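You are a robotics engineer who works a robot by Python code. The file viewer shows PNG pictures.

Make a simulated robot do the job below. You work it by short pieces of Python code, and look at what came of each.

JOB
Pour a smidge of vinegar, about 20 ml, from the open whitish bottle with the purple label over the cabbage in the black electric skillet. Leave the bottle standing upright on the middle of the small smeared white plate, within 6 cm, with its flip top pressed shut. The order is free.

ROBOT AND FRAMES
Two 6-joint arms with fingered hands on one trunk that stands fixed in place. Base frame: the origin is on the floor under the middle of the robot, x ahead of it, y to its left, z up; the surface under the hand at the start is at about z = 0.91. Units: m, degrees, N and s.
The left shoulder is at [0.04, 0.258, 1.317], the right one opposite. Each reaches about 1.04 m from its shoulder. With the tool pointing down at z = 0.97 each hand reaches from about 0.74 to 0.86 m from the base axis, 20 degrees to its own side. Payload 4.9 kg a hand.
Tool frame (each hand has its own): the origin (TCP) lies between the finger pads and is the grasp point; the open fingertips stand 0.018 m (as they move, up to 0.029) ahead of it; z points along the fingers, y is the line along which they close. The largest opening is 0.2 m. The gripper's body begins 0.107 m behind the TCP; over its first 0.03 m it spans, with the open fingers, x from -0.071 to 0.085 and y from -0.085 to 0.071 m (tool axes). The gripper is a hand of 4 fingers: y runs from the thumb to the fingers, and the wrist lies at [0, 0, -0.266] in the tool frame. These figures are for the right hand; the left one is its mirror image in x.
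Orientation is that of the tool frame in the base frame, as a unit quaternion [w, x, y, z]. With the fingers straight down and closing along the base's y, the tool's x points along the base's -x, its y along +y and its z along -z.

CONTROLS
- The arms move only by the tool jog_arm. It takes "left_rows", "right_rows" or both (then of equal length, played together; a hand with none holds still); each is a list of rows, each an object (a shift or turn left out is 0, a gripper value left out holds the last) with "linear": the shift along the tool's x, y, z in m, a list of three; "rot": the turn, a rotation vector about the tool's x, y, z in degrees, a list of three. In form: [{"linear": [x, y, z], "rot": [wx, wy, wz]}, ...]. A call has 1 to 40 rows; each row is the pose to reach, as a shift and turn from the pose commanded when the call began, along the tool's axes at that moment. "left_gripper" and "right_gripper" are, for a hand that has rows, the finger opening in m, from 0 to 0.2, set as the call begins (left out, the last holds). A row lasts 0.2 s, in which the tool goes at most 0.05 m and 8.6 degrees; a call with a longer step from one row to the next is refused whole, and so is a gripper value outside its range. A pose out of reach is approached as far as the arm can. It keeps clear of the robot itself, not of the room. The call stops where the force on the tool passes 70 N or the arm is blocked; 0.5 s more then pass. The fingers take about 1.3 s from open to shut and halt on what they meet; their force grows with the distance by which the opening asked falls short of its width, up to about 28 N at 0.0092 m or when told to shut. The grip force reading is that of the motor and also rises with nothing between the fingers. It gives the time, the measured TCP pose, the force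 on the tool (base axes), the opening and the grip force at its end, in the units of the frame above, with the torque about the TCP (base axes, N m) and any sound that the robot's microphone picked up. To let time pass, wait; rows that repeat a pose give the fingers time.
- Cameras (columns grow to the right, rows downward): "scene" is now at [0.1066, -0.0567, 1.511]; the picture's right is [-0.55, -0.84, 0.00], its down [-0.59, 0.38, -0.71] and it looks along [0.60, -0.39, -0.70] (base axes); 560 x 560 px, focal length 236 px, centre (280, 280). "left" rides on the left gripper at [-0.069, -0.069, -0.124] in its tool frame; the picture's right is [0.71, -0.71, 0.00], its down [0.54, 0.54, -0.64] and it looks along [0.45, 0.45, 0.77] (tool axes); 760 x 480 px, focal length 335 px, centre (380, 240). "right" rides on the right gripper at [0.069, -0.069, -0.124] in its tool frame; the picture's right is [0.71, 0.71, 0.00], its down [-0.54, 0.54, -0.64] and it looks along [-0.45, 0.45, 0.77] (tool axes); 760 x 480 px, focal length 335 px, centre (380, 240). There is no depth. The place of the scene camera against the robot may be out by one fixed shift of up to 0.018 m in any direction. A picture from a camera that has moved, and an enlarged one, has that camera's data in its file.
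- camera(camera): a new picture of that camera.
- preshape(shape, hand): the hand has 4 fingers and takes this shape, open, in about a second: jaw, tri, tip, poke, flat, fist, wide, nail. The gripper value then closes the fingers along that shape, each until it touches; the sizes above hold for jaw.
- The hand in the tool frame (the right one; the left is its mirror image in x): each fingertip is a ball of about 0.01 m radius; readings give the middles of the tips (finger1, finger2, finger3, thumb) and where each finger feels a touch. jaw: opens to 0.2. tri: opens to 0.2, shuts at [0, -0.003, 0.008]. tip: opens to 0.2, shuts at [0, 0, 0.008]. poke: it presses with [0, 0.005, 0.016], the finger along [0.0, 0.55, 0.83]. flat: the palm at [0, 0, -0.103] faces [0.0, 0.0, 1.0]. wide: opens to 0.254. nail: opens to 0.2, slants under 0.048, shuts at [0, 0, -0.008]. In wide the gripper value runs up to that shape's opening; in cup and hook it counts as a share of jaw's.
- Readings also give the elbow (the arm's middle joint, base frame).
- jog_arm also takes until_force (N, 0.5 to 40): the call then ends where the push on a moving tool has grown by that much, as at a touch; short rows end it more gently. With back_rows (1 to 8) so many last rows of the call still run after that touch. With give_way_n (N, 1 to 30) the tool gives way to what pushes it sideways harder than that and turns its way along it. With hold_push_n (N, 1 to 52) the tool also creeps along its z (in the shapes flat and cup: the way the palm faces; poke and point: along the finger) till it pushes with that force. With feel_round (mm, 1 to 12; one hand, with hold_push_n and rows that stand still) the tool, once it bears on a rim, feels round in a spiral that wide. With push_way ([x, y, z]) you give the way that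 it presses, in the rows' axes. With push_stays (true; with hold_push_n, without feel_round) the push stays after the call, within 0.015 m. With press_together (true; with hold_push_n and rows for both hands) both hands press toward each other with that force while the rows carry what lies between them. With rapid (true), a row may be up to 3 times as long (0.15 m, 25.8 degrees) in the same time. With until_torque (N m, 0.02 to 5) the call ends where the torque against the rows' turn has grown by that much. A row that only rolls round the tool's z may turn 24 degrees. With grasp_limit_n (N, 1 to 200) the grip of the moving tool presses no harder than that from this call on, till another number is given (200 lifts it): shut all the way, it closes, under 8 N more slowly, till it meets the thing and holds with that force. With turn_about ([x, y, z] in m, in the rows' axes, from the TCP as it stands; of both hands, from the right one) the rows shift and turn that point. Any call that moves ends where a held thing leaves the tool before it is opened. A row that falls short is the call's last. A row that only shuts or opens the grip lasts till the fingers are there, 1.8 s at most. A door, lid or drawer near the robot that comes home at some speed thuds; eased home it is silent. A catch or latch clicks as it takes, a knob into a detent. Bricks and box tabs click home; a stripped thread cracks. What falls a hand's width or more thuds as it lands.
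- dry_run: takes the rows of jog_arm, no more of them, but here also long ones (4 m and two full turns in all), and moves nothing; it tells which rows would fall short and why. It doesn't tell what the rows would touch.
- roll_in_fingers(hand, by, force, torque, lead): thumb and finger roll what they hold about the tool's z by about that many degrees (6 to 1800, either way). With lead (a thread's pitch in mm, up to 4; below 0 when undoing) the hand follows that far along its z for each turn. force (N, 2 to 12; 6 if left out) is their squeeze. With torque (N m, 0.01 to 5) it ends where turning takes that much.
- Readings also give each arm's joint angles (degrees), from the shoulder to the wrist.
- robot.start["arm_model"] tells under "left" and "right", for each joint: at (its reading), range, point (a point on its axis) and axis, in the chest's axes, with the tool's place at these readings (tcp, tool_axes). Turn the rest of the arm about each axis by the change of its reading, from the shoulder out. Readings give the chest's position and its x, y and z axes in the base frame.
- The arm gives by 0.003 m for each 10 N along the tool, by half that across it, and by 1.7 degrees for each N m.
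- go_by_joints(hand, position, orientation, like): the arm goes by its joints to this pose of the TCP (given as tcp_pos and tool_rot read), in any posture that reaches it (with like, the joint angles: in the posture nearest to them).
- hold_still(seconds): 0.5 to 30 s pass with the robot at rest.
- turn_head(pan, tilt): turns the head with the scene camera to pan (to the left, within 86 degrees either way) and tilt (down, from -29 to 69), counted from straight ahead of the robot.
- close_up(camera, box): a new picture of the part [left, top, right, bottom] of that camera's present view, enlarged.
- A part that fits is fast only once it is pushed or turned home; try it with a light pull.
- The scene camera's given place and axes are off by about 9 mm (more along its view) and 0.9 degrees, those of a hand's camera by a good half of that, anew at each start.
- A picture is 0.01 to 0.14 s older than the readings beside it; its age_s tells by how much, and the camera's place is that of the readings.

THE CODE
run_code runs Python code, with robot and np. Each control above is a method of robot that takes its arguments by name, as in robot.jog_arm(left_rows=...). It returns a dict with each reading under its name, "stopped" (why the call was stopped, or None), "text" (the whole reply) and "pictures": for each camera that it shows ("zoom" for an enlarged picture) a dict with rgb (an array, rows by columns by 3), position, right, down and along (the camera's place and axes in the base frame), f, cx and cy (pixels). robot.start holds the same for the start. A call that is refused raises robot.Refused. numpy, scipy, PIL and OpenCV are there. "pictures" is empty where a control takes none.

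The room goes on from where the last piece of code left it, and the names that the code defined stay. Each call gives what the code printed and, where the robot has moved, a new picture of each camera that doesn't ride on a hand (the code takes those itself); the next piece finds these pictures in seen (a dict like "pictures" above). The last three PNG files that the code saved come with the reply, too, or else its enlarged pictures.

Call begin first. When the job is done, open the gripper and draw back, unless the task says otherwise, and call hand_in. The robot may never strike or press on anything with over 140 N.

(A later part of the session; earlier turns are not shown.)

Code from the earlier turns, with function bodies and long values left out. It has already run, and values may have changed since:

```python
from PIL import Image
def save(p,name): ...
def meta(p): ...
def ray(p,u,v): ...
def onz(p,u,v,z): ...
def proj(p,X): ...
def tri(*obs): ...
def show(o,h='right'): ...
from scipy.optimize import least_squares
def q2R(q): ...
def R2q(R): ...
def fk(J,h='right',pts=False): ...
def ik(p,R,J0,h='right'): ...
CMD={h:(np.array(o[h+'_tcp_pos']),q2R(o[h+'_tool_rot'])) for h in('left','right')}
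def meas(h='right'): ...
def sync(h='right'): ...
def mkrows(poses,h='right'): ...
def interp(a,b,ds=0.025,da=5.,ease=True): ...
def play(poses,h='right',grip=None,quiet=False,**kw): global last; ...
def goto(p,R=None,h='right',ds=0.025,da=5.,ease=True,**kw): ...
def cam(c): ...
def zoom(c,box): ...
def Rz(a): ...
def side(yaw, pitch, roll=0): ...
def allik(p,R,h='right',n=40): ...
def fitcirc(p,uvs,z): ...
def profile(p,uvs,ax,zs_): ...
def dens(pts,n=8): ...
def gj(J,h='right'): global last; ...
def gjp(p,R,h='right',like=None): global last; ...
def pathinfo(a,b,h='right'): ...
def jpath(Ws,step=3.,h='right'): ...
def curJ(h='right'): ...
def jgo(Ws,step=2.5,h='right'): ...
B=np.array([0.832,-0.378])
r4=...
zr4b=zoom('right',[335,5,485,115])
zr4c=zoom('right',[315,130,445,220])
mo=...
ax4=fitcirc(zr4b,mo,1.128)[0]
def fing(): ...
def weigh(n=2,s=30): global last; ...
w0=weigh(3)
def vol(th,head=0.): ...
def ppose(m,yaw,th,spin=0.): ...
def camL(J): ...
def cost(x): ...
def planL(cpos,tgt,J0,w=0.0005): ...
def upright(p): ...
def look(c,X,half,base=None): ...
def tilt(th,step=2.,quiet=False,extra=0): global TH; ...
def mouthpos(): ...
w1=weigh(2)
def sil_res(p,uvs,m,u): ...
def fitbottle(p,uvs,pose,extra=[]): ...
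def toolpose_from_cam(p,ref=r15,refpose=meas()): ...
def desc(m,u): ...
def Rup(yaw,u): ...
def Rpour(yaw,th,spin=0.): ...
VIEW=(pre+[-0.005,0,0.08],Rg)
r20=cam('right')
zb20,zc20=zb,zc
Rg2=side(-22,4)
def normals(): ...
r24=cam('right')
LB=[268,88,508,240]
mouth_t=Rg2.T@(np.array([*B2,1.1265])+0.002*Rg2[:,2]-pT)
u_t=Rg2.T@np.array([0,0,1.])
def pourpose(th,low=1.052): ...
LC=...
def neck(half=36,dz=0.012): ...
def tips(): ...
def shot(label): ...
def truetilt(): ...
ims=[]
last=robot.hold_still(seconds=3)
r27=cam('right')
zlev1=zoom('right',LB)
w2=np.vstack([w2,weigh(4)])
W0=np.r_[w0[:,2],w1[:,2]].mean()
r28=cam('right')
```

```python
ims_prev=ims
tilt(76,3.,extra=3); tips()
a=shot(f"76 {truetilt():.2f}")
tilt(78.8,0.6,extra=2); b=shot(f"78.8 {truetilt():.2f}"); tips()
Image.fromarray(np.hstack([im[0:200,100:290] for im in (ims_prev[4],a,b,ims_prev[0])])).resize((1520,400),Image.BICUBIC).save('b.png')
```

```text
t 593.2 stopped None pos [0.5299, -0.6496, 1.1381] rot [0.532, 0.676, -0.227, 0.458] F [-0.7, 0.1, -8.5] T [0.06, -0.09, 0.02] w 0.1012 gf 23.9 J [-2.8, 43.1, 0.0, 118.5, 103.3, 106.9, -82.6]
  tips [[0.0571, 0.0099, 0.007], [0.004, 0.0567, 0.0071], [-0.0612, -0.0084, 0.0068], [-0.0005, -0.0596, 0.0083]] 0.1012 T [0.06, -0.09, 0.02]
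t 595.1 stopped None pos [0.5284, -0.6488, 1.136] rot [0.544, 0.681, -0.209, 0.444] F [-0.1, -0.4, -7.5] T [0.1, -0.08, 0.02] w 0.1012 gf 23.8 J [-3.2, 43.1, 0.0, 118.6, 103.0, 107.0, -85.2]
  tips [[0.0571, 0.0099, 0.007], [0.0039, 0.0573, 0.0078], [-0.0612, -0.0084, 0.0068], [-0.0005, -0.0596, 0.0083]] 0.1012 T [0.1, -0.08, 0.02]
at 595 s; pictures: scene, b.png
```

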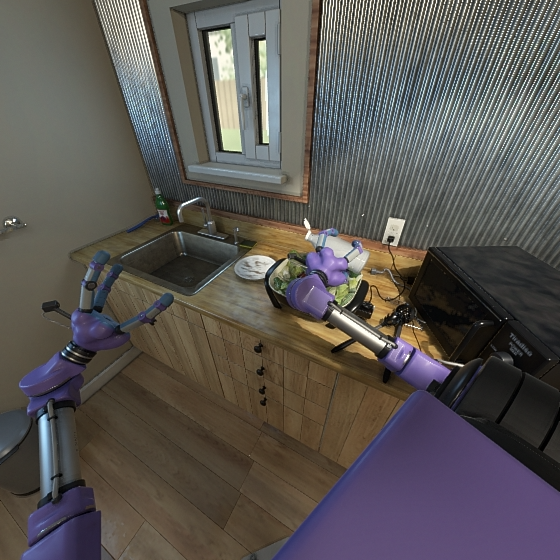

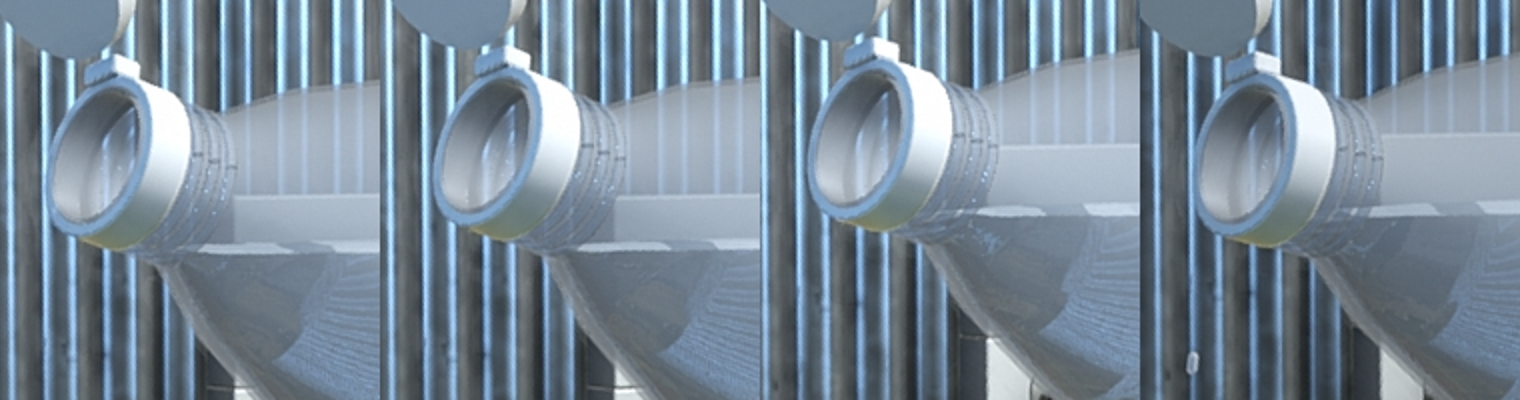

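```python
ims=[]
tilt(81.0,1.0,quiet=True); ims.append(shot(f"81 {truetilt():.2f} t={last['t']}")); ta=last['t']
wide=None
while last['t']-ta<6.5:
    last=robot.hold_still(seconds=1.0); ims.append(shot(f"hold {truetilt():.2f} t={last['t']}"))
    if wide is None and len(ims)==3: wide=look('left',mouthpos()-[0.0,0,0.09],75,LC)
tilt(76,2,quiet=True); print(ta,last['t']); tips()
Image.fromarray(np.hstack([im[:,60:260] for im in ims])).save('a.png'); Image.fromarray(upright(wide)).save('b.png')
ims2=ims
tilt(5,3.,extra=3); tips()
w3=weigh(4); print((w3[:,2].mean()-W0)/9.81*1000)
```

```text
596.6 605.2
  tips [[0.0581, 0.0104, 0.0069], [0.0039, 0.0573, 0.0078], [-0.0612, -0.0084, 0.0068], [-0.0005, -0.0596, 0.0083]] 0.1011 T [0.06, -0.09, 0.0]
t 613.6 stopped None pos [0.5825, -0.6223, 1.1739] rot [0.144, 0.45, -0.579, 0.665] F [-0.3, 0.6, -7.7] T [-0.02, 0.01, -0.02] w 0.1 gf 24.0 J [9.0, 33.7, 0.0, 116.3, 106.0, 101.9, -22.8]
  tips [[0.0589, 0.0107, 0.0069], [0.0046, 0.0575, 0.0077], [-0.0601, -0.0091, 0.0074], [-0.0004, -0.0588, 0.0075]] 0.1 T [-0.02, 0.01, -0.02]
weights [-7.51 -7.49 -7.52 -7.52] mean [ 0.0225  0.0025 -7.51  ]
2.2426095820592384
at 734 s; pictures: scene, a.png, b.png
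```

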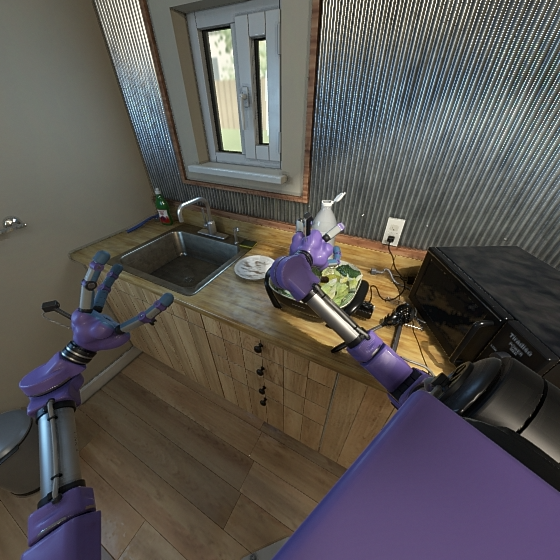

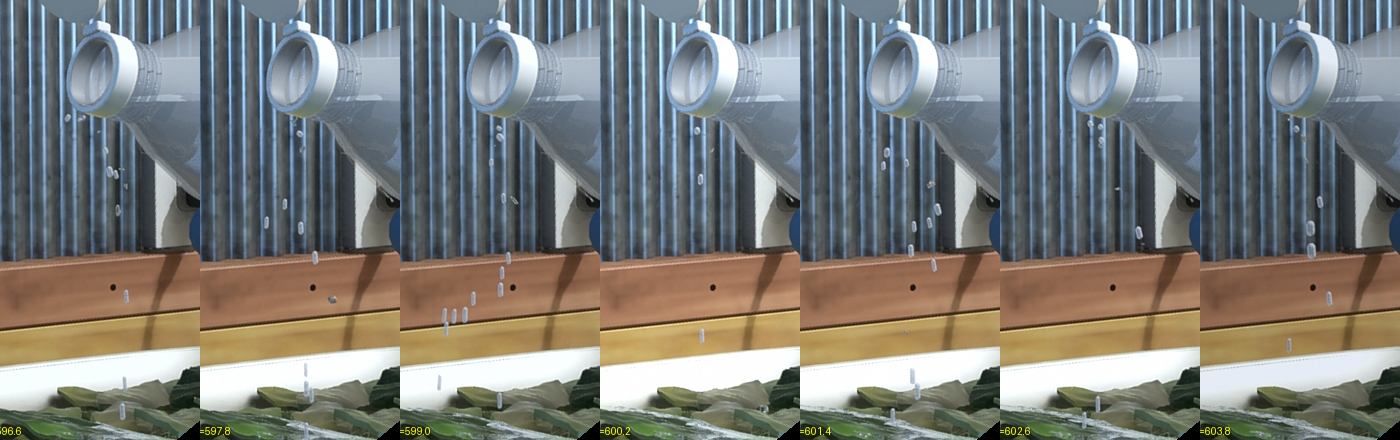

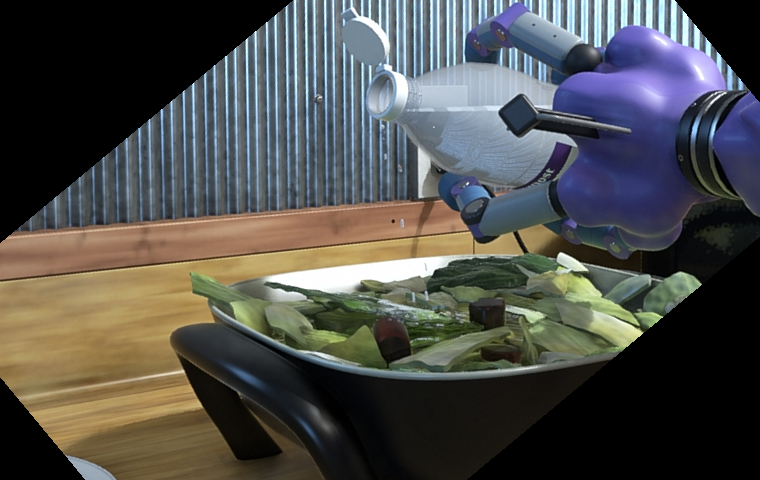

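```python
r29=cam('right'); save(r29,'r.png')
def crop(p,box,k=3):
    im=Image.fromarray(p['rgb'].astype(np.uint8)).crop(box); return np.asarray(im.resize((im.width*k,im.height*k),Image.BICUBIC))
box=(300,90,460,400)
Image.fromarray(np.hstack([crop(p,box) for p in (r24,r28,r29)])).save('a.png')
p,R=meas(); zl=look('left',p+R@mouth_t-[0,0,0.09],62,LC); zlA=zl; Image.fromarray(upright(zl)).save('zl.png')
```

```text
at 734 s; pictures: r.png, a.png, zl.png
```

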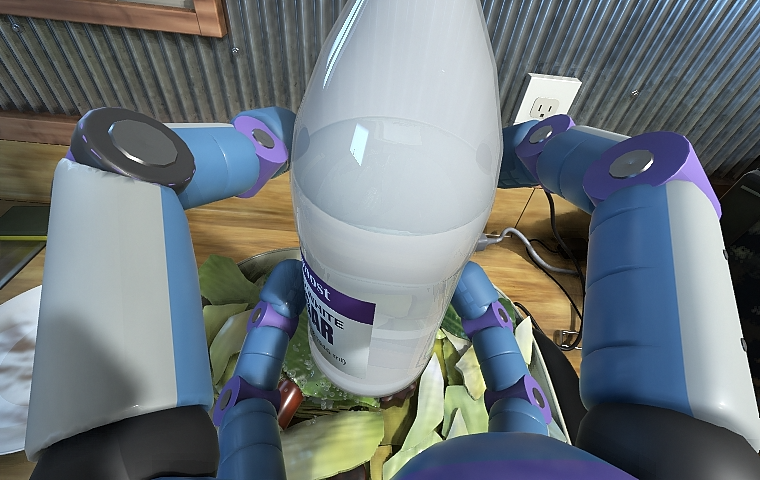

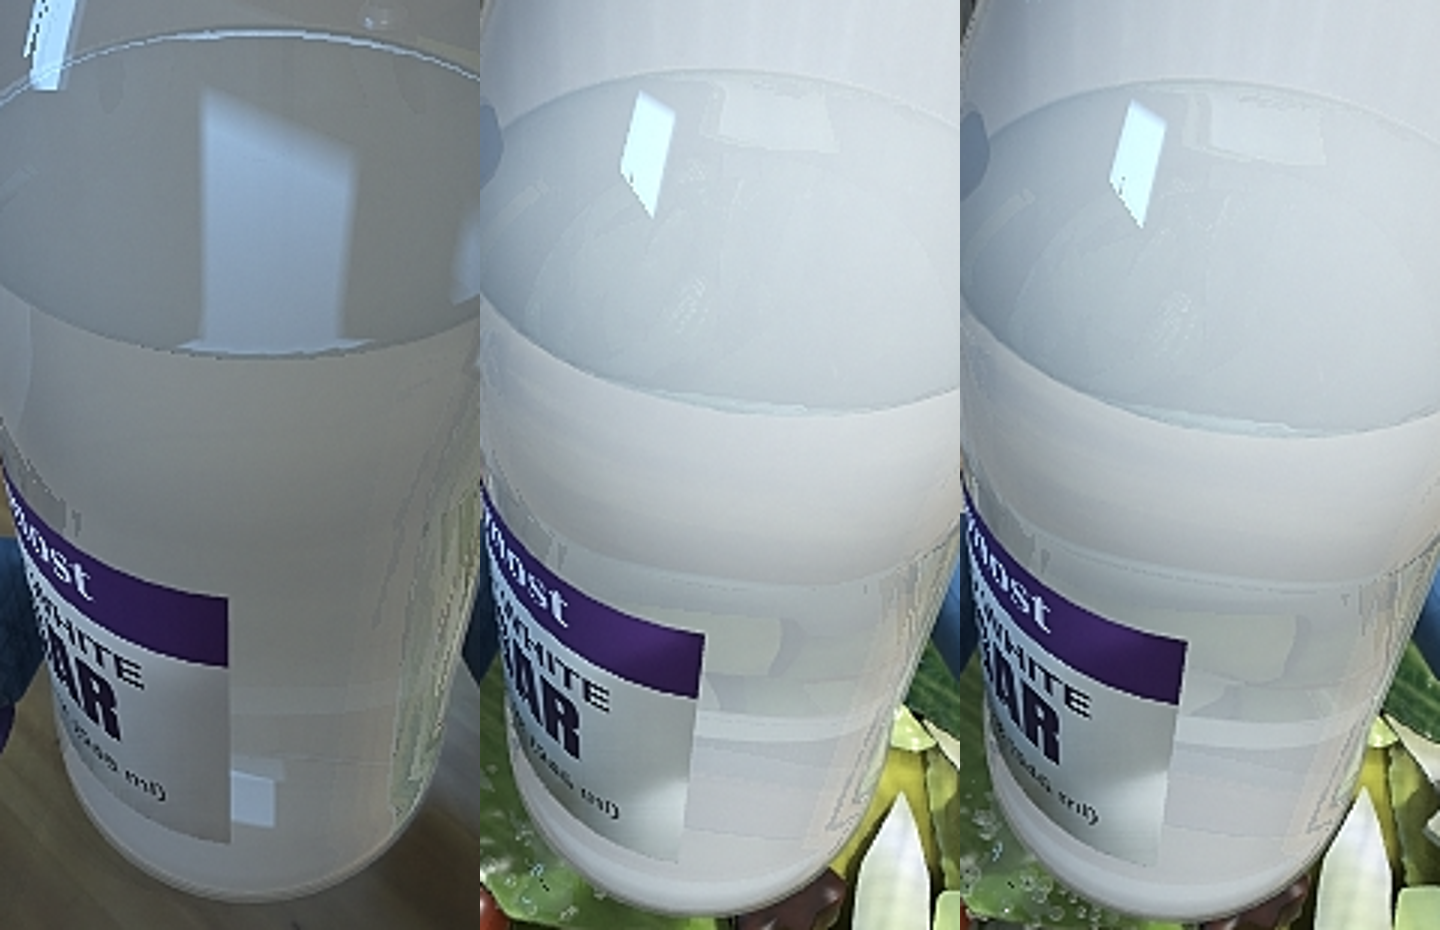

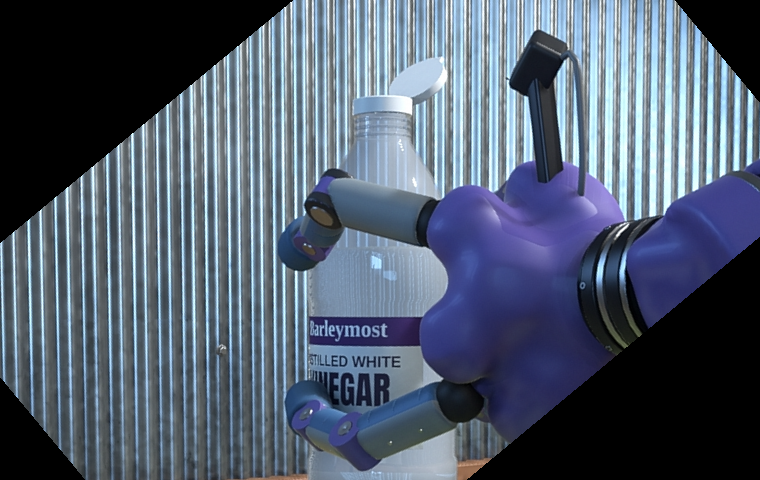

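```python
S29=[(346,2),(325,40),(305,85),(294,130),(291,170),(294,210),(299,250),(310,340),(481,2),(494,55),(501,110),(503,150),(497,195),(470,260),(435,350),(375,396),(340,385),(410,386)]
m29,u29,e=fitbottle(r29,S29,meas()); print(desc(m29,u29),e)
S24=[(306,2),(291,60),(281,110),(280,150),(288,200),(301,255),(320,345),(472,2),(487,55),(496,105),(496,150),(488,200),(468,270),(445,345),(385,390),(345,378),(420,378)]
m24,u24,e=fitbottle(r24,S24,toolpose_from_cam(r24)); print(desc(m24,u24),e, 'nominal',desc(mouth_t,u_t))
mN,uN=mouth_t.copy(),u_t.copy()
u_new=uN+(u29-u24); u_new/=np.linalg.norm(u_new); m_new=mN+(m29-m24); print(desc(m_new,u_new))
```

```text
{'m': array([ 0.0894, -0.073 , -0.0049]), 'u': array([ 0.759, -0.646, -0.081]), 'pitch': np.float64(4.6), 'roll': np.float64(4.6), 'mid': array([-0.0033,  0.0058,  0.005 ])} 0.0009288409257775312
{'m': array([ 0.0877, -0.0835, -0.0052]), 'u': array([ 0.709, -0.7  , -0.088]), 'pitch': np.float64(5.0), 'roll': np.float64(0.4), 'mid': array([0.0012, 0.0019, 0.0056])} 0.0011267874776030723 nominal {'m': array([ 0.0909, -0.0918, -0.01  ]), 'u': array([ 0.705, -0.705, -0.07 ]), 'pitch': np.float64(4.0), 'roll': np.float64(0.0), 'mid': array([ 0.0048, -0.0057, -0.0015])}
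{'m': array([ 0.0926, -0.0813, -0.0097]), 'u': array([ 0.756, -0.651, -0.063]), 'pitch': np.float64(3.6), 'roll': np.float64(4.3), 'mid': array([ 0.0003, -0.0019, -0.0021])}
at 734 s; pictures: none, as the robot has not moved
```

```python
mouth_t,u_t=m_new.copy(),u_new.copy()
def setdown(xy,zmouth,yaw,high=0.18,ds=0.018):
    global last
    goto(*ppose((xy[0],xy[1],zmouth+high),yaw,0),ds=ds,da=3)
    goto(*ppose((xy[0],xy[1],zmouth+0.012),yaw,0),ds=0.015)
    goto(CMD['right'][0]-[0,0,0.025],ds=0.0015,ease=False,until_force=5)
    last=robot.hold_still(seconds=1); print(last['right_mean force'],last['right_wrist_torque'],'mouth',mouthpos())
    return last['right_mean force'][2]>-5.5
def release(w=0.155):
    if last['right_mean force'][2]<-1.5: goto(CMD['right'][0]-[0,0,0.001],ds=0.001,ease=False,quiet=True)
    play([CMD['right']]*3,grasp_limit_n=8,quiet=True); play([CMD['right']]*3,grasp_limit_n=3,quiet=True)
    play([CMD['right']]*3,grip=0.13,quiet=True); play([CMD['right']]*3,grip=w)
if setdown(B,1.128,-22):
    release(); r30=cam('right'); save(r30,'r.png')
```

```text
t 740.1 stopped None pos [0.8328, -0.3808, 1.1836] rot [-0.109, 0.622, -0.383, 0.674] F [-0.1, 0.3, -7.0] T [0.0, -0.04, -0.02] w 0.0982 gf 24.3 J [27.8, 3.2, 0.0, 96.8, 135.8, 51.3, -35.1]
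t 744.2 stopped None pos [0.8342, -0.3799, 1.0145] rot [-0.109, 0.622, -0.383, 0.674] F [-0.2, -0.6, -8.1] T [-0.03, 0.03, 0.01] w 0.0981 gf 24.2 J [19.2, 2.5, 0.0, 83.7, 119.9, 32.2, -4.9]
STOP stopped in row 9 (right hand): the force on the tool changed by as much as was asked; the commanded pose now lies on the row's line, as far along as the tool got
t 746.5 stopped stopped in row 9 (right hand): the force on the tool changed by as much as was asked; the commanded pose now lies on the row's line, as far along as the tool got pos [0.8335, -0.3801, 1.0058] rot [-0.109, 0.623, -0.383, 0.674] F [1.2, -0.4, -3.3] T [-0.01, 0.12, 0.02] w 0.0981 gf 24.0 J [19.2, 2.6, 0.0, 82.7, 118.8, 31.5, -3.2]
[0.59, -0.3, -3.38] [-0.05, 0.09, -0.03] mouth [ 0.8322 -0.3783  1.1295]
t 754.1 stopped None pos [0.8344, -0.3789, 1.0064] rot [-0.107, 0.623, -0.386, 0.672] F [0.4, -0.2, 0.5] T [0.02, 0.0, 0.0] w 0.1547 gf 0.0 J [19.2, 2.5, 0.0, 82.7, 119.0, 31.8, -3.4]
at 754 s; pictures: scene, r.png
```

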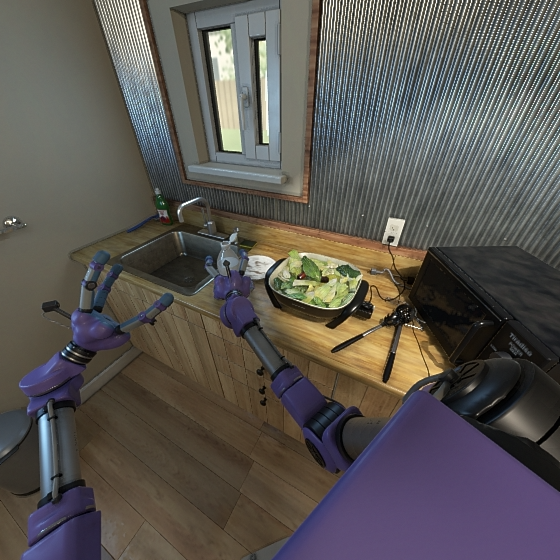

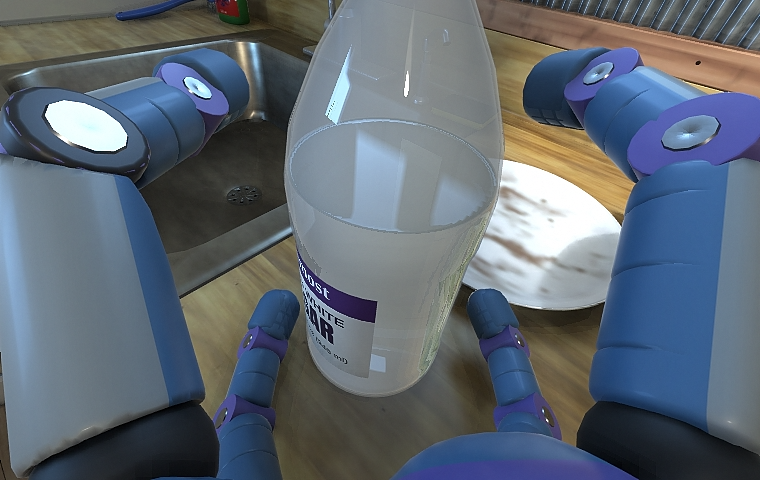

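```python
def toview():
    p,R=CMD['right']; goto(p-0.075*R[:,2]+[0,0,0.005],ds=0.008,grip=0.168,quiet=True); goto(*VIEW,ds=0.015)
    robot.hold_still(seconds=3)
    return cam('right'),zoom('right',[335,5,485,115]),zoom('right',[315,130,445,220])
r31,zb31,zc31=toview(); save(r31,'r.png'); save(zb31,'zr2.png'); save(zc31,'zr3.png')
```

```text
t 760.0 stopped None pos [0.7236, -0.3359, 1.1085] rot [-0.124, 0.645, -0.428, 0.62] F [0.6, 0.1, 0.0] T [0.01, -0.01, 0.02] w 0.167 gf 0.1 J [10.5, -5.1, 0.0, 115.1, 132.6, 59.1, -40.3]
at 763 s; pictures: scene, r.png, zr2.png, zr3.png
```

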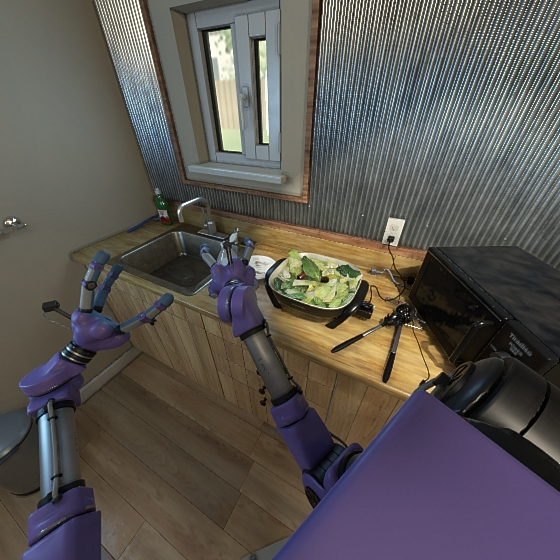

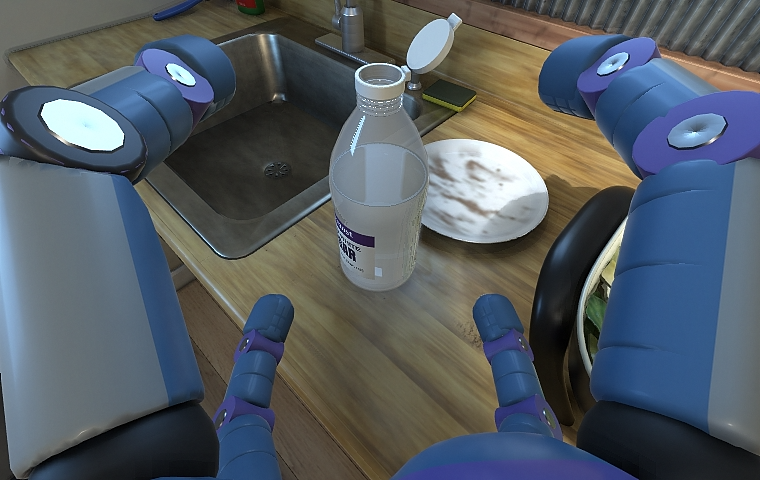

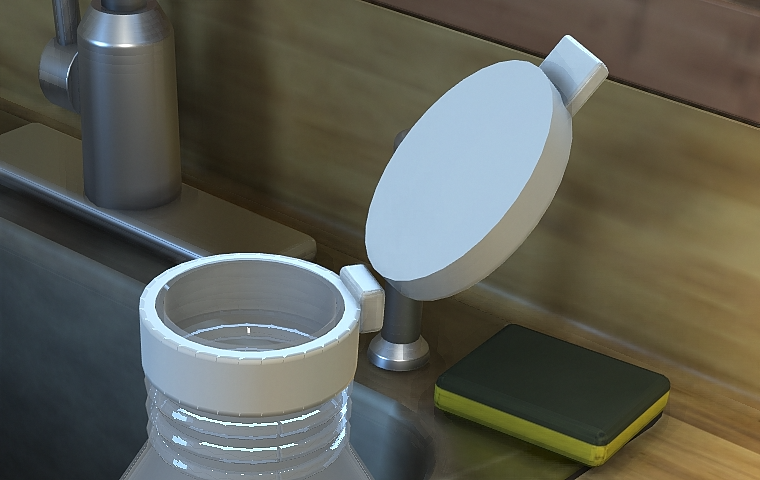

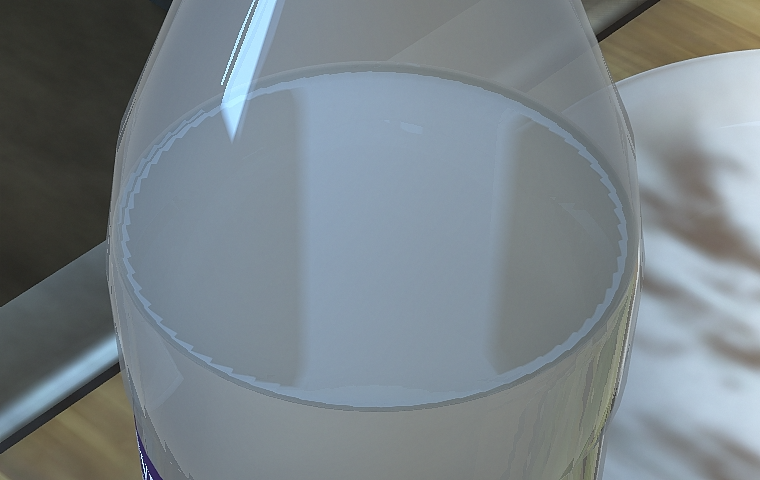

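```python
from scipy.ndimage import gaussian_filter1d
def edges(p,col,r0,r1,w=8,n=4,ch=None,sig=1.0):
    g=p['rgb'][:,col-w:col+w+1].astype(float); g=g.mean(2) if ch is None else g[:,:,ch]
    d=gaussian_filter1d(g.mean(1),sig,order=1); out=[]
    for i in range(r0,r1):
        if abs(d[i])>abs(d[i-1]) and abs(d[i])>=abs(d[i+1]):
            a,b,c=abs(d[i-1]),abs(d[i]),abs(d[i+1]); out.append((round(i+0.5+0.5*(a-c)/(a-2*b+c),2),round(d[i],1)))
    return sorted(sorted(out,key=lambda x:-abs(x[1]))[:n])
def pe(x): return [(float(a),float(b)) for a,b in x]
for nm,r_,zb,zc,cb,cc,cl,cm in [('r4',r4,zr4b,zr4c,242,372,372,378),('r20',r20,zb20,zc20,238,366,368,377),('r31',r31,zb31,zc31,250,375,371,379)]:
    print(nm,r_['position'],np.round(r_['along'],4),np.round(zb['along'],4),np.round(zc['along'],4))
    print('  mouth far',pe(edges(zb,cb,240,280,n=3)),'cap bottom',pe(edges(zb,cb,400,435,n=3)))
    print('  lev far',pe(edges(zc,cc,52,90)),'near',pe(edges(zc,cc,395,432)))
    print('  label',pe(edges(r_,cl,228,258,w=1,n=2,ch=1,sig=.7)),'base',pe(edges(r_,cm,282,300,w=3,n=3,sig=.7)))
```

```text
r4 [ 0.6313 -0.2997  1.2293] [ 0.5757 -0.2287 -0.7851] [ 0.5757 -0.2287 -0.7851] [ 0.5757 -0.2287 -0.7851]
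  mouth far [(256.6, 3.3), (261.11, 59.1), (268.11, -30.3)] cap bottom [(425.55, -13.6), (429.06, 7.6), (434.83, 46.4)]
  lev far [(65.37, 4.4), (69.13, -4.2), (76.73, 8.7), (83.19, 1.2)] near [(395.31, 1.8), (411.47, -0.9), (416.15, -11.3), (421.25, 8.8)]
  label [(239.69, -50.3), (250.27, 52.3)] base [(282.74, 2.6), (289.75, -3.1), (293.57, -15.3)]
r20 [ 0.6313 -0.2984  1.2269] [ 0.57   -0.2256 -0.79  ] [ 0.57   -0.2256 -0.79  ] [ 0.57   -0.2256 -0.79  ]
  mouth far [(242.4, 11.8), (250.96, 30.1), (257.9, -28.6)] cap bottom [(419.47, -11.8), (428.85, 46.4), (431.67, -39.2)]
  lev far [(58.29, 3.9), (61.73, -3.4), (69.8, 8.6), (76.39, 1.2)] near [(403.48, -0.3), (411.11, -0.8), (417.04, -9.7), (422.22, 7.3)]
  label [(239.54, -51.0), (250.06, 51.8)] base [(286.11, -2.8), (289.87, -3.2), (293.52, -15.3)]
r31 [ 0.63   -0.2953  1.2299] [ 0.5732 -0.2402 -0.7834] [ 0.5732 -0.2402 -0.7834] [ 0.5732 -0.2402 -0.7834]
  mouth far [(253.07, 70.3), (260.03, -31.9), (277.81, 1.1)] cap bottom [(414.31, -14.1), (423.71, 46.5), (426.42, -40.7)]
  lev far [(60.78, 4.4), (63.98, -4.0), (71.72, 9.8), (77.28, 1.3)] near [(402.14, -0.4), (407.07, -11.6), (412.16, 8.4), (417.49, -0.3)]
  label [(236.58, -52.9), (247.21, 54.0)] base [(283.9, -2.4), (287.23, -3.5), (291.05, -13.9)]
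at 763 s; pictures: none, as the robot has not moved
```

```python
def angs(r_,zb,zc,v):
    f=lambda p,row:np.arctan((row-p['cy'])/p['f'])
    return np.array([f(zb,v[0]),f(zb,v[1]),f(r_,v[2]),f(r_,v[3]),f(r_,v[4])]),np.array([f(zc,v[5]),f(zc,v[6]),f(zc,v[7]),f(zc,v[8])])
OBS={'r4':(r4,zr4b,zr4c,[261.11,425.55,239.69,250.27,293.57,69.13,76.73,416.15,421.25]),
'r20':(r20,zb20,zc20,[250.96,419.47,239.54,250.06,293.52,61.73,69.8,417.04,422.22]),
'r31':(r31,zb31,zc31,[253.07,414.31,236.58,247.21,291.05,63.98,71.72,407.07,412.16])}
RAD=np.array([-0.0167,0.0167,0.042,0.042,0.043]); RL=np.array([-0.0408,-0.0398,0.0398,0.0408])
D0=np.linalg.norm(ax4-np.array(r4['position'][:2]))+0.004; ph0=np.arcsin(-r4['along'][2])
a0,l0=angs(*OBS['r4']); Z0=(D0-RAD)*np.tan(ph0+a0); print(D0,Z0)
def level(k):
    a,l=angs(*OBS[k]); php=np.arcsin(-OBS[k][0]['along'][2])
    def f(x): return np.r_[(np.arctan2(Z0+x[1],x[0]-RAD)-x[2]-a)*335*np.array([3,3,1,1,1])/0.15,(x[2]-php)/0.004]
    s=least_squares(f,[D0,0,php]); D,H,ph=s.x
    z=(D-RL)*np.tan(ph+l)-H-(D0-RL)*np.tan(ph0+l0)
    print(k,'D,H',round(D,4),round(H,4),'dph',round(np.degrees(ph-php),2),'res',s.fun.round(1),'drop mm',(z*1000).round(2),'ml',round(z.mean()*np.pi*0.0405**2*1e6,1))
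for k in OBS: level(k)
```

```text
0.21355908474699928 [0.1032 0.1111 0.2171 0.2317 0.3053]
r4 D,H 0.2136 0.0 dph 0.0 res [ 0.  0. -0. -0. -0.  0.] drop mm [0. 0. 0. 0.] ml 0.0
r20 D,H 0.2101 -0.0007 dph 0.02 res [ 0.4 -0.5  0.7  1.  -1.3  0.1] drop mm [-0.01  0.06  0.32  0.31] ml 0.9
r31 D,H 0.2177 -0.0002 dph -0.02 res [ 0.2 -0.2  0.3  0.5 -0.6 -0.1] drop mm [0.96 1.01 1.58 1.6 ] ml 6.6
at 763 s; pictures: none, as the robot has not moved
```

```python
mo31=[(140,305),(160,274),(208,256),(252,253),(306,261),(346,282),(360,311),(340,340),(295,357),(247,361),(188,353),(149,330)]
c31=fitcirc(zb31,mo31,1.126); B3=B+(c31[0]-fitcirc(zr4b,mo,1.126)[0]); print(c31,B3)
def grasp(Bx,Rgx,zc,depth):
    global last
    Gx=np.array([*Bx,zc])+depth*np.array([*Rgx[:2,2],0]); prex=Gx-0.10*Rgx[:,2]+[0,0,0.012]
    d=robot.dry_run(right_rows=mkrows([(prex,Rgx),(Gx,Rgx)]))
    assert d['text'].startswith('every row'),d['text']
    goto(prex,Rgx,ds=0.012,grip=0.16,quiet=True)
    goto(Gx+[0,0,0.004],Rgx,ds=0.008,until_force=4)
    assert not last['stopped']
    play([CMD['right']]*2,grip=0.14,quiet=True); goto(Gx,Rgx,ds=0.002,until_force=4)
    return Gx
G3=grasp(B3,Rg2,0.9955,0.003)
r32=cam('right'); save(r32,'r.png')
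```

```text
(array([ 0.8326, -0.3793]), np.float64(0.0167), np.float64(0.0005)) [ 0.8345 -0.379 ]
t 770.6 stopped None pos [0.8374, -0.3811, 0.9991] rot [-0.135, 0.608, -0.403, 0.67] F [-0.1, 0.1, -0.8] T [0.0, -0.03, -0.02] w 0.1593 gf 0.0 J [19.4, 2.7, 0.0, 81.2, 117.5, 30.1, 3.4]
t 773.1 stopped None pos [0.8381, -0.3796, 0.9972] rot [-0.135, 0.608, -0.403, 0.67] F [0.4, -0.8, 0.9] T [0.0, 0.01, 0.03] w 0.1394 gf 0.2 J [19.3, 2.7, 0.0, 80.9, 116.8, 29.8, 4.3]
at 773 s; pictures: scene, r.png
```

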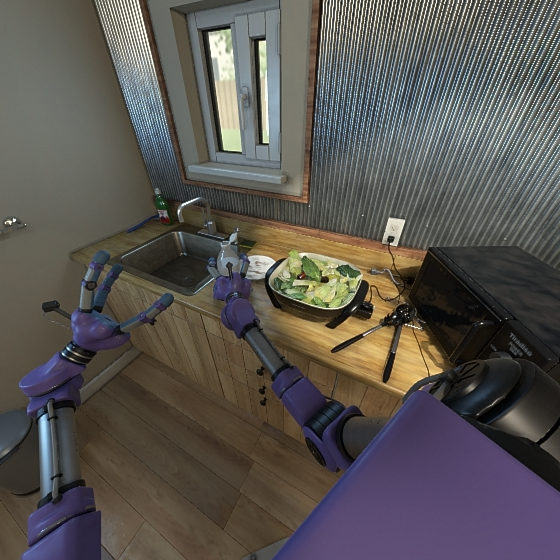

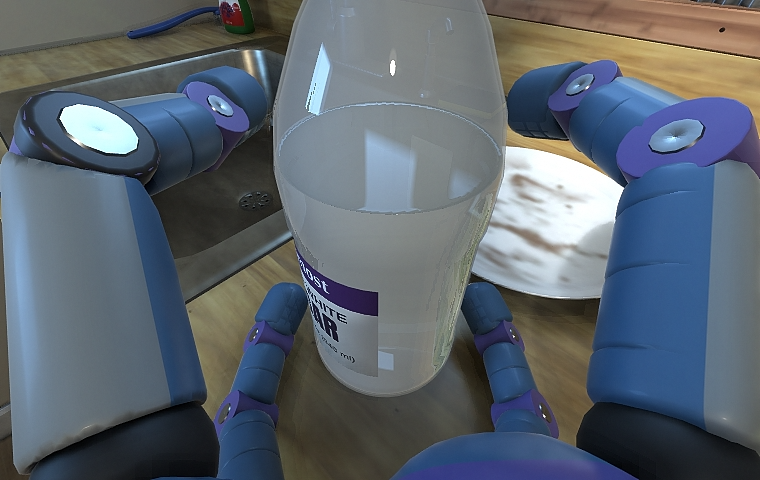

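```python
rt=np.array([np.sin(np.radians(-22)),-np.cos(np.radians(-22)),0])
G3=G3+0.001*rt-0.001*Rg2[:,2]; goto(G3,Rg2,ds=0.002,quiet=True)
play([CMD['right']]*4,grip=0.10,grasp_limit_n=6,quiet=True); normals()
play([CMD['right']]*4,grip=0.09,grasp_limit_n=24); normals()
goto(G3+[0,0,0.012],Rg2,ds=0.003); last=robot.hold_still(seconds=1); print(last['right_mean force']); tips()
r33=cam('right'); save(r33,'r33.png')
mouth_t,u_t=mN.copy(),uN.copy()
if last['right_mean force'][2]<-6.5:
    p0,R0=pourpose(0); goto([G3[0],G3[1],p0[2]],Rg2,ds=0.018); goto(p0,R0,ds=0.016,da=3); TH=0
    tilt(70,2.6,extra=4); tips()
    tilt(76,0.8,extra=4); tips()
    a=shot(f"76 {truetilt():.2f}")
    Image.fromarray(np.hstack([im[0:200,100:290] for im in (ims_prev[4],a,ims2[1],ims2[6])])).resize((1520,400),Image.BICUBIC).save('b.png')
```

```text
n [[-0.0066, -0.0056, -0.0017], [-0.0053, -0.0051, -0.0025], [0.0057, 0.0065, -0.0004], [0.0049, 0.0055, -0.0032]]
t 776.2 stopped None pos [0.8381, -0.379, 0.9981] rot [-0.135, 0.608, -0.401, 0.672] F [0.9, -1.1, 2.1] T [-0.12, -0.07, 0.05] w 0.1083 gf 24.5 J [19.3, 2.7, 0.0, 80.8, 116.4, 29.6, 4.7]
  n [[-0.0047, -0.0029, -0.0027], [-0.0047, -0.0043, -0.0007], [0.0055, 0.0052, -0.0001], [0.0047, 0.0048, -0.0021]]
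t 777.9 stopped None pos [0.8357, -0.3819, 1.008] rot [-0.136, 0.609, -0.403, 0.67] F [0.5, 0.6, -8.3] T [-0.01, 0.01, -0.01] w 0.1074 gf 23.9 J [19.3, 2.9, 0.0, 82.6, 119.6, 31.0, 0.9]
[0.16, 0.1, -7.48]
  tips [[0.0637, 0.0008, 0.0074], [0.0006, 0.0621, 0.0067], [-0.0627, -0.0016, 0.007], [-0.0004, -0.0628, 0.0074]] 0.1074 T [0.02, 0.01, -0.01]
t 781.9 stopped None pos [0.8354, -0.3815, 1.1755] rot [-0.135, 0.608, -0.404, 0.67] F [0.9, 0.0, -7.7] T [0.02, -0.04, 0.0] w 0.1074 gf 23.6 J [27.4, 3.5, 0.0, 96.1, 136.4, 50.0, -30.1]
t 788.9 stopped None pos [0.5863, -0.6184, 1.1738] rot [0.113, 0.424, -0.596, 0.673] F [-0.5, -0.2, -7.7] T [-0.05, 0.01, 0.01] w 0.1074 gf 23.6 J [9.2, 32.6, 0.0, 116.2, 105.7, 100.5, -17.5]
t 798.6 stopped None pos [0.5318, -0.6466, 1.1429] rot [0.507, 0.663, -0.264, 0.483] F [0.1, 0.4, -6.9] T [-0.01, -0.1, -0.01] w 0.0997 gf 24.0 J [-1.9, 42.0, 0.0, 118.7, 102.6, 107.2, -78.0]
  tips [[0.0575, 0.0099, 0.006], [0.0031, 0.0547, 0.0055], [-0.0596, -0.0086, 0.007], [0.0003, -0.059, 0.0069]] 0.0997 T [-0.01, -0.1, -0.01]
t 801.9 stopped None pos [0.5293, -0.647, 1.1378] rot [0.535, 0.674, -0.228, 0.456] F [-0.4, 0.4, -6.5] T [0.02, -0.14, -0.01] w 0.0998 gf 25.0 J [-2.8, 42.4, 0.0, 118.8, 102.2, 107.3, -83.2]
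  tips [[0.0575, 0.0099, 0.006], [0.0031, 0.054, 0.0056], [-0.0596, -0.0086, 0.007], [0.0003, -0.059, 0.0069]] 0.0998 T [0.02, -0.14, -0.01]
at 802 s; pictures: scene, r33.png, b.png
```

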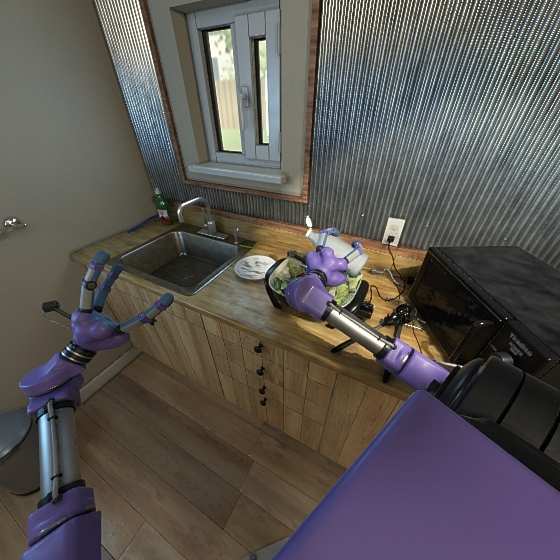

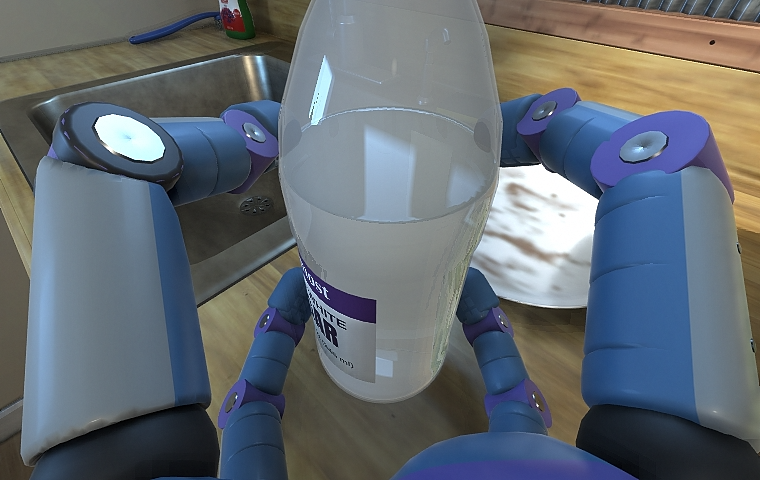

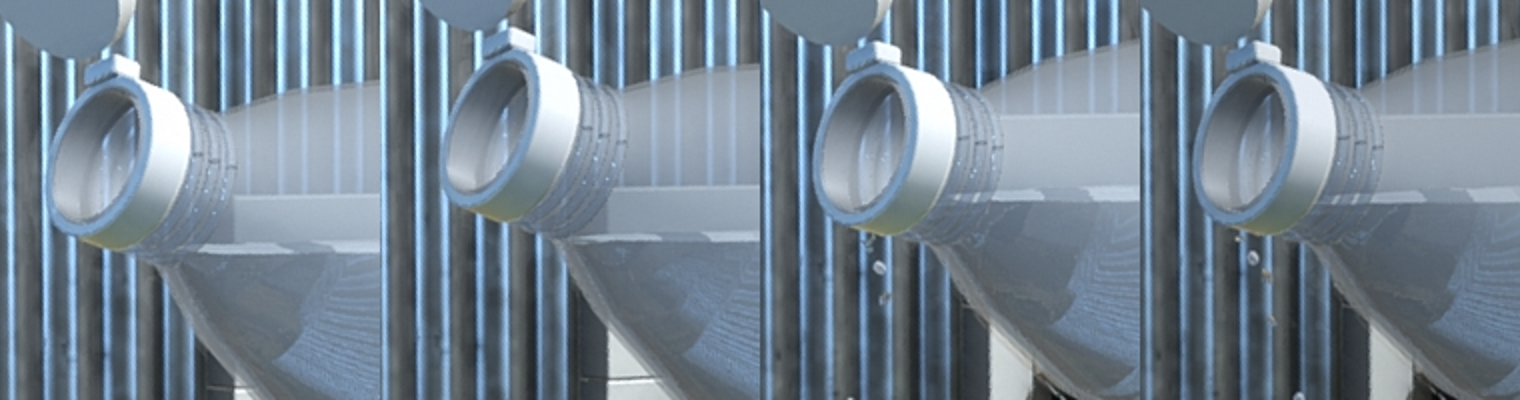

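```python
print(truetilt())
tilt(80,0.6,extra=4); tips(); print(truetilt())
b=shot(f"80 {truetilt():.2f}")
Image.fromarray(np.hstack([im[0:200,100:290] for im in (a,b,ims2[1],ims2[6])])).resize((1520,400),Image.BICUBIC).save('b.png')
```

```text
75.8545872079611
t 806.2 stopped None pos [0.5265, -0.6474, 1.1367] rot [0.552, 0.679, -0.206, 0.438] F [-0.4, 0.2, -7.1] T [0.01, -0.14, -0.02] w 0.0997 gf 24.2 J [-3.5, 42.7, 0.0, 118.8, 102.0, 107.3, -86.4]
  tips [[0.0575, 0.0099, 0.006], [0.0031, 0.054, 0.0056], [-0.0596, -0.0086, 0.007], [0.0003, -0.059, 0.0069]] 0.0997 T [0.01, -0.14, -0.02]
79.68911886651505
at 806 s; pictures: scene, b.png
```

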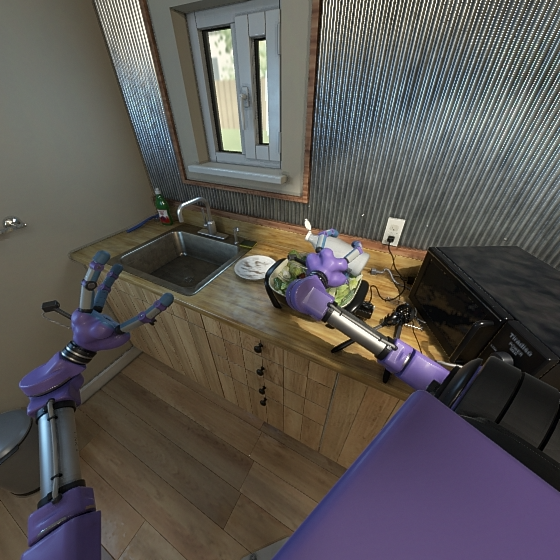

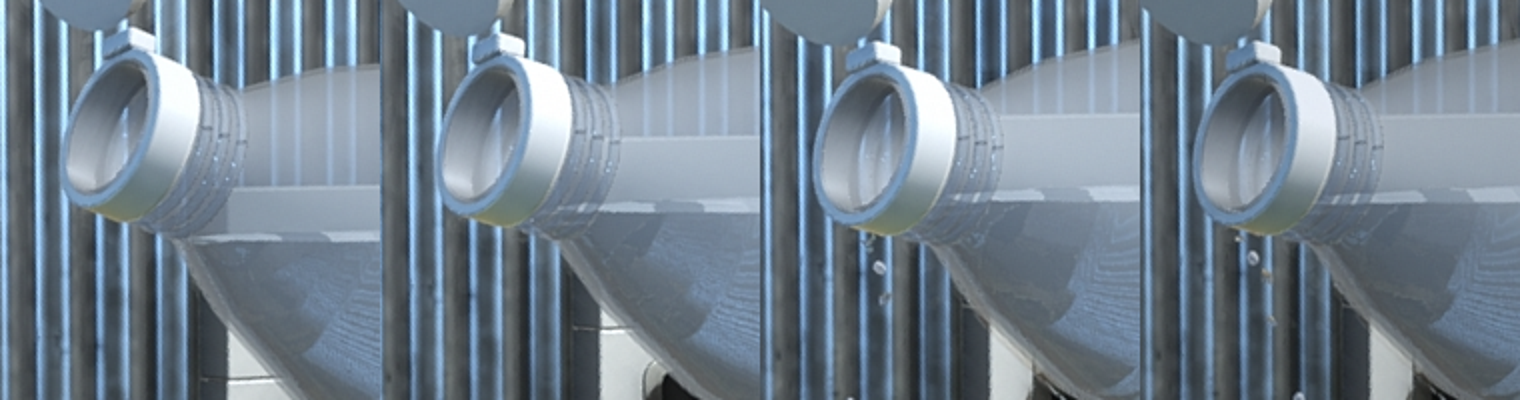

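```python
def pulse(th,dur,back=78):
    global last
    ims=[]
    tilt(th,1.0,quiet=True); ims.append(shot(f"      {truetilt():.2f} t={last['t']}")); ta=last['t']
    while last['t']-ta<dur-0.6:
        last=robot.hold_still(seconds=0.6); ims.append(shot(f"                   {truetilt():.2f} t={last['t']}"))
    tb=last['t']; tt=truetilt(); tilt(back,2,quiet=True); print('from',ta,'to',tb,'end',last['t'],'tilt',tt); tips()
    return ims
ims3=pulse(82.0,9.0)
n=(len(ims3)+1)//2; rows=[ims3[:n],ims3[-n:]]
Image.fromarray(np.vstack([np.hstack([im[:,60:260] for im in r_]) for r_ in rows])).save('a.png'); print(len(ims3))
Image.fromarray(np.hstack([im[0:200,100:290] for im in (ims3[1],ims3[-1],ims2[1],ims2[6])])).resize((1520,400),Image.BICUBIC).save('b.png')
```

```text
from 808.7 to 817.3 end 818.1 tilt 81.4977747774153
  tips [[0.0575, 0.0099, 0.006], [0.0031, 0.054, 0.0056], [-0.0596, -0.0086, 0.007], [0.0003, -0.059, 0.0069]] 0.0993 T [0.0, -0.13, 0.02]
14
at 818 s; pictures: scene, a.png, b.png
```

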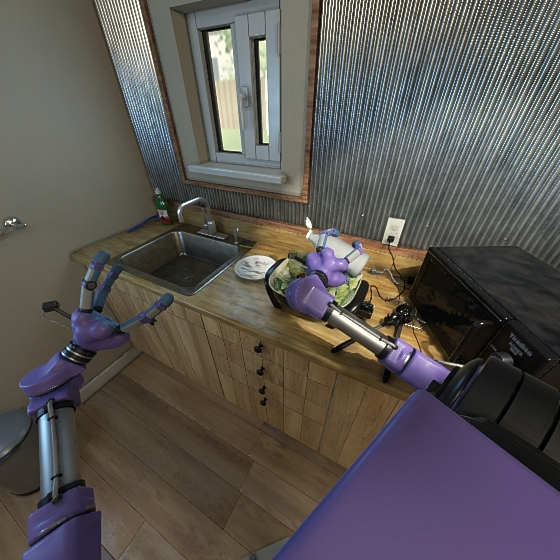

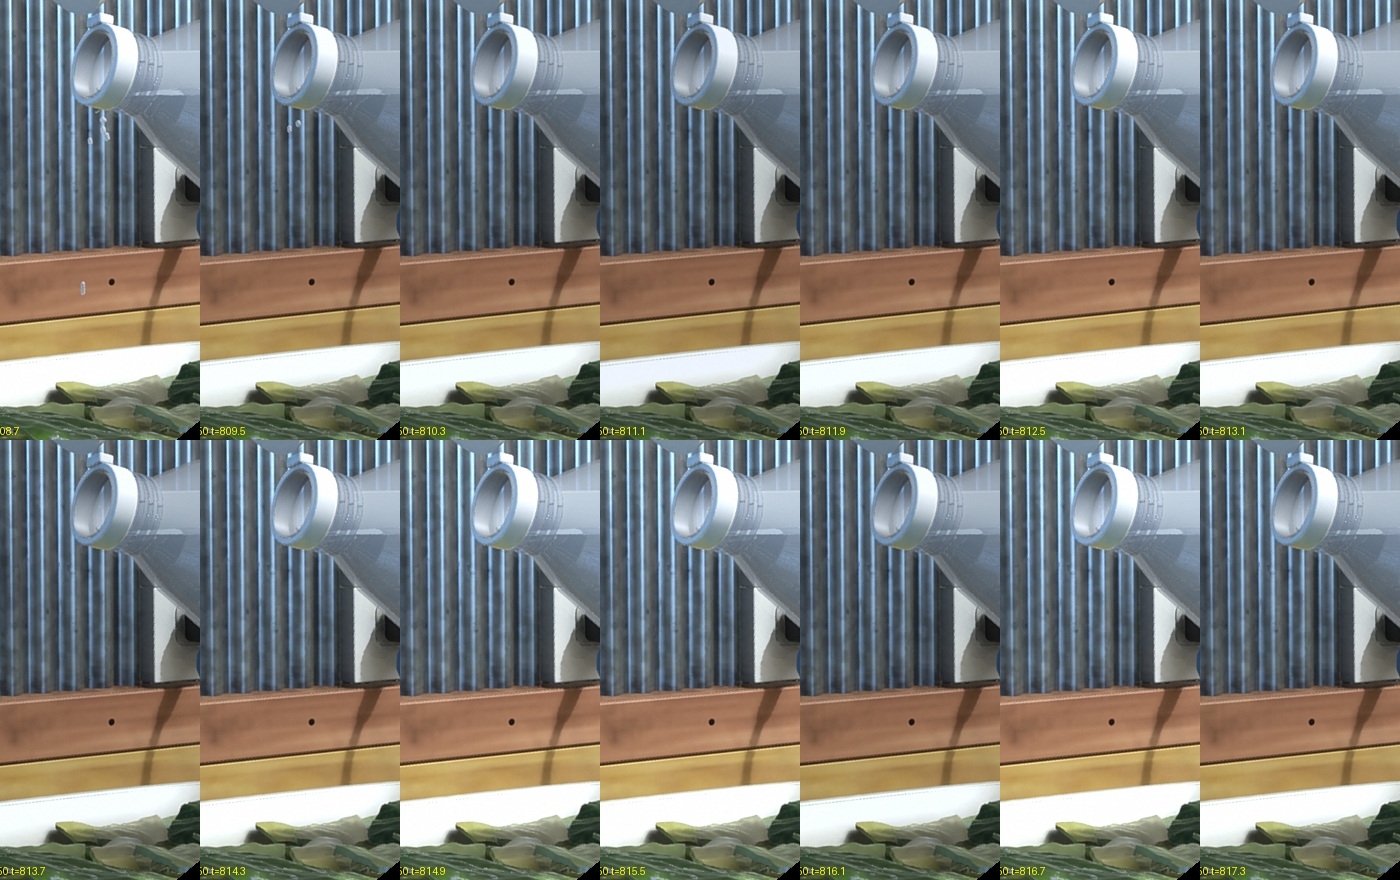

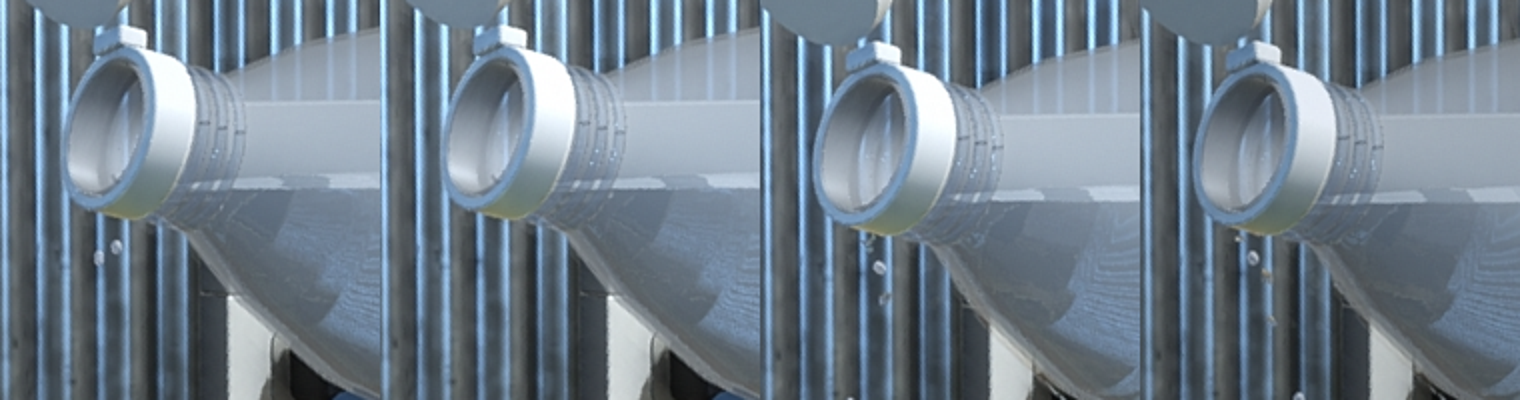

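```python
def sheet(ims,name='a.png'):
    n=(len(ims)+1)//2; rows=[ims[:n],ims[n:]+[np.zeros_like(ims[0])]*(2*n-len(ims))]
    Image.fromarray(np.vstack([np.hstack([im[:,60:260] for im in r_]) for r_ in rows])).save(name)
tilt(80.5,0.8,quiet=True,extra=3)
ims4=pulse(82.5,9.0); sheet(ims4)
Image.fromarray(np.hstack([im[0:200,100:290] for im in (ims4[1],ims4[-1],ims3[-1],ims2[1])])).resize((1520,400),Image.BICUBIC).save('b.png')
```

```text
from 823.5 to 832.1 end 833.3 tilt 82.19314249186147
  tips [[0.0575, 0.0099, 0.006], [0.0031, 0.054, 0.0056], [-0.0596, -0.0086, 0.007], [0.0003, -0.059, 0.0069]] 0.0992 T [0.02, -0.13, -0.03]
at 833 s; pictures: scene, a.png, b.png
```

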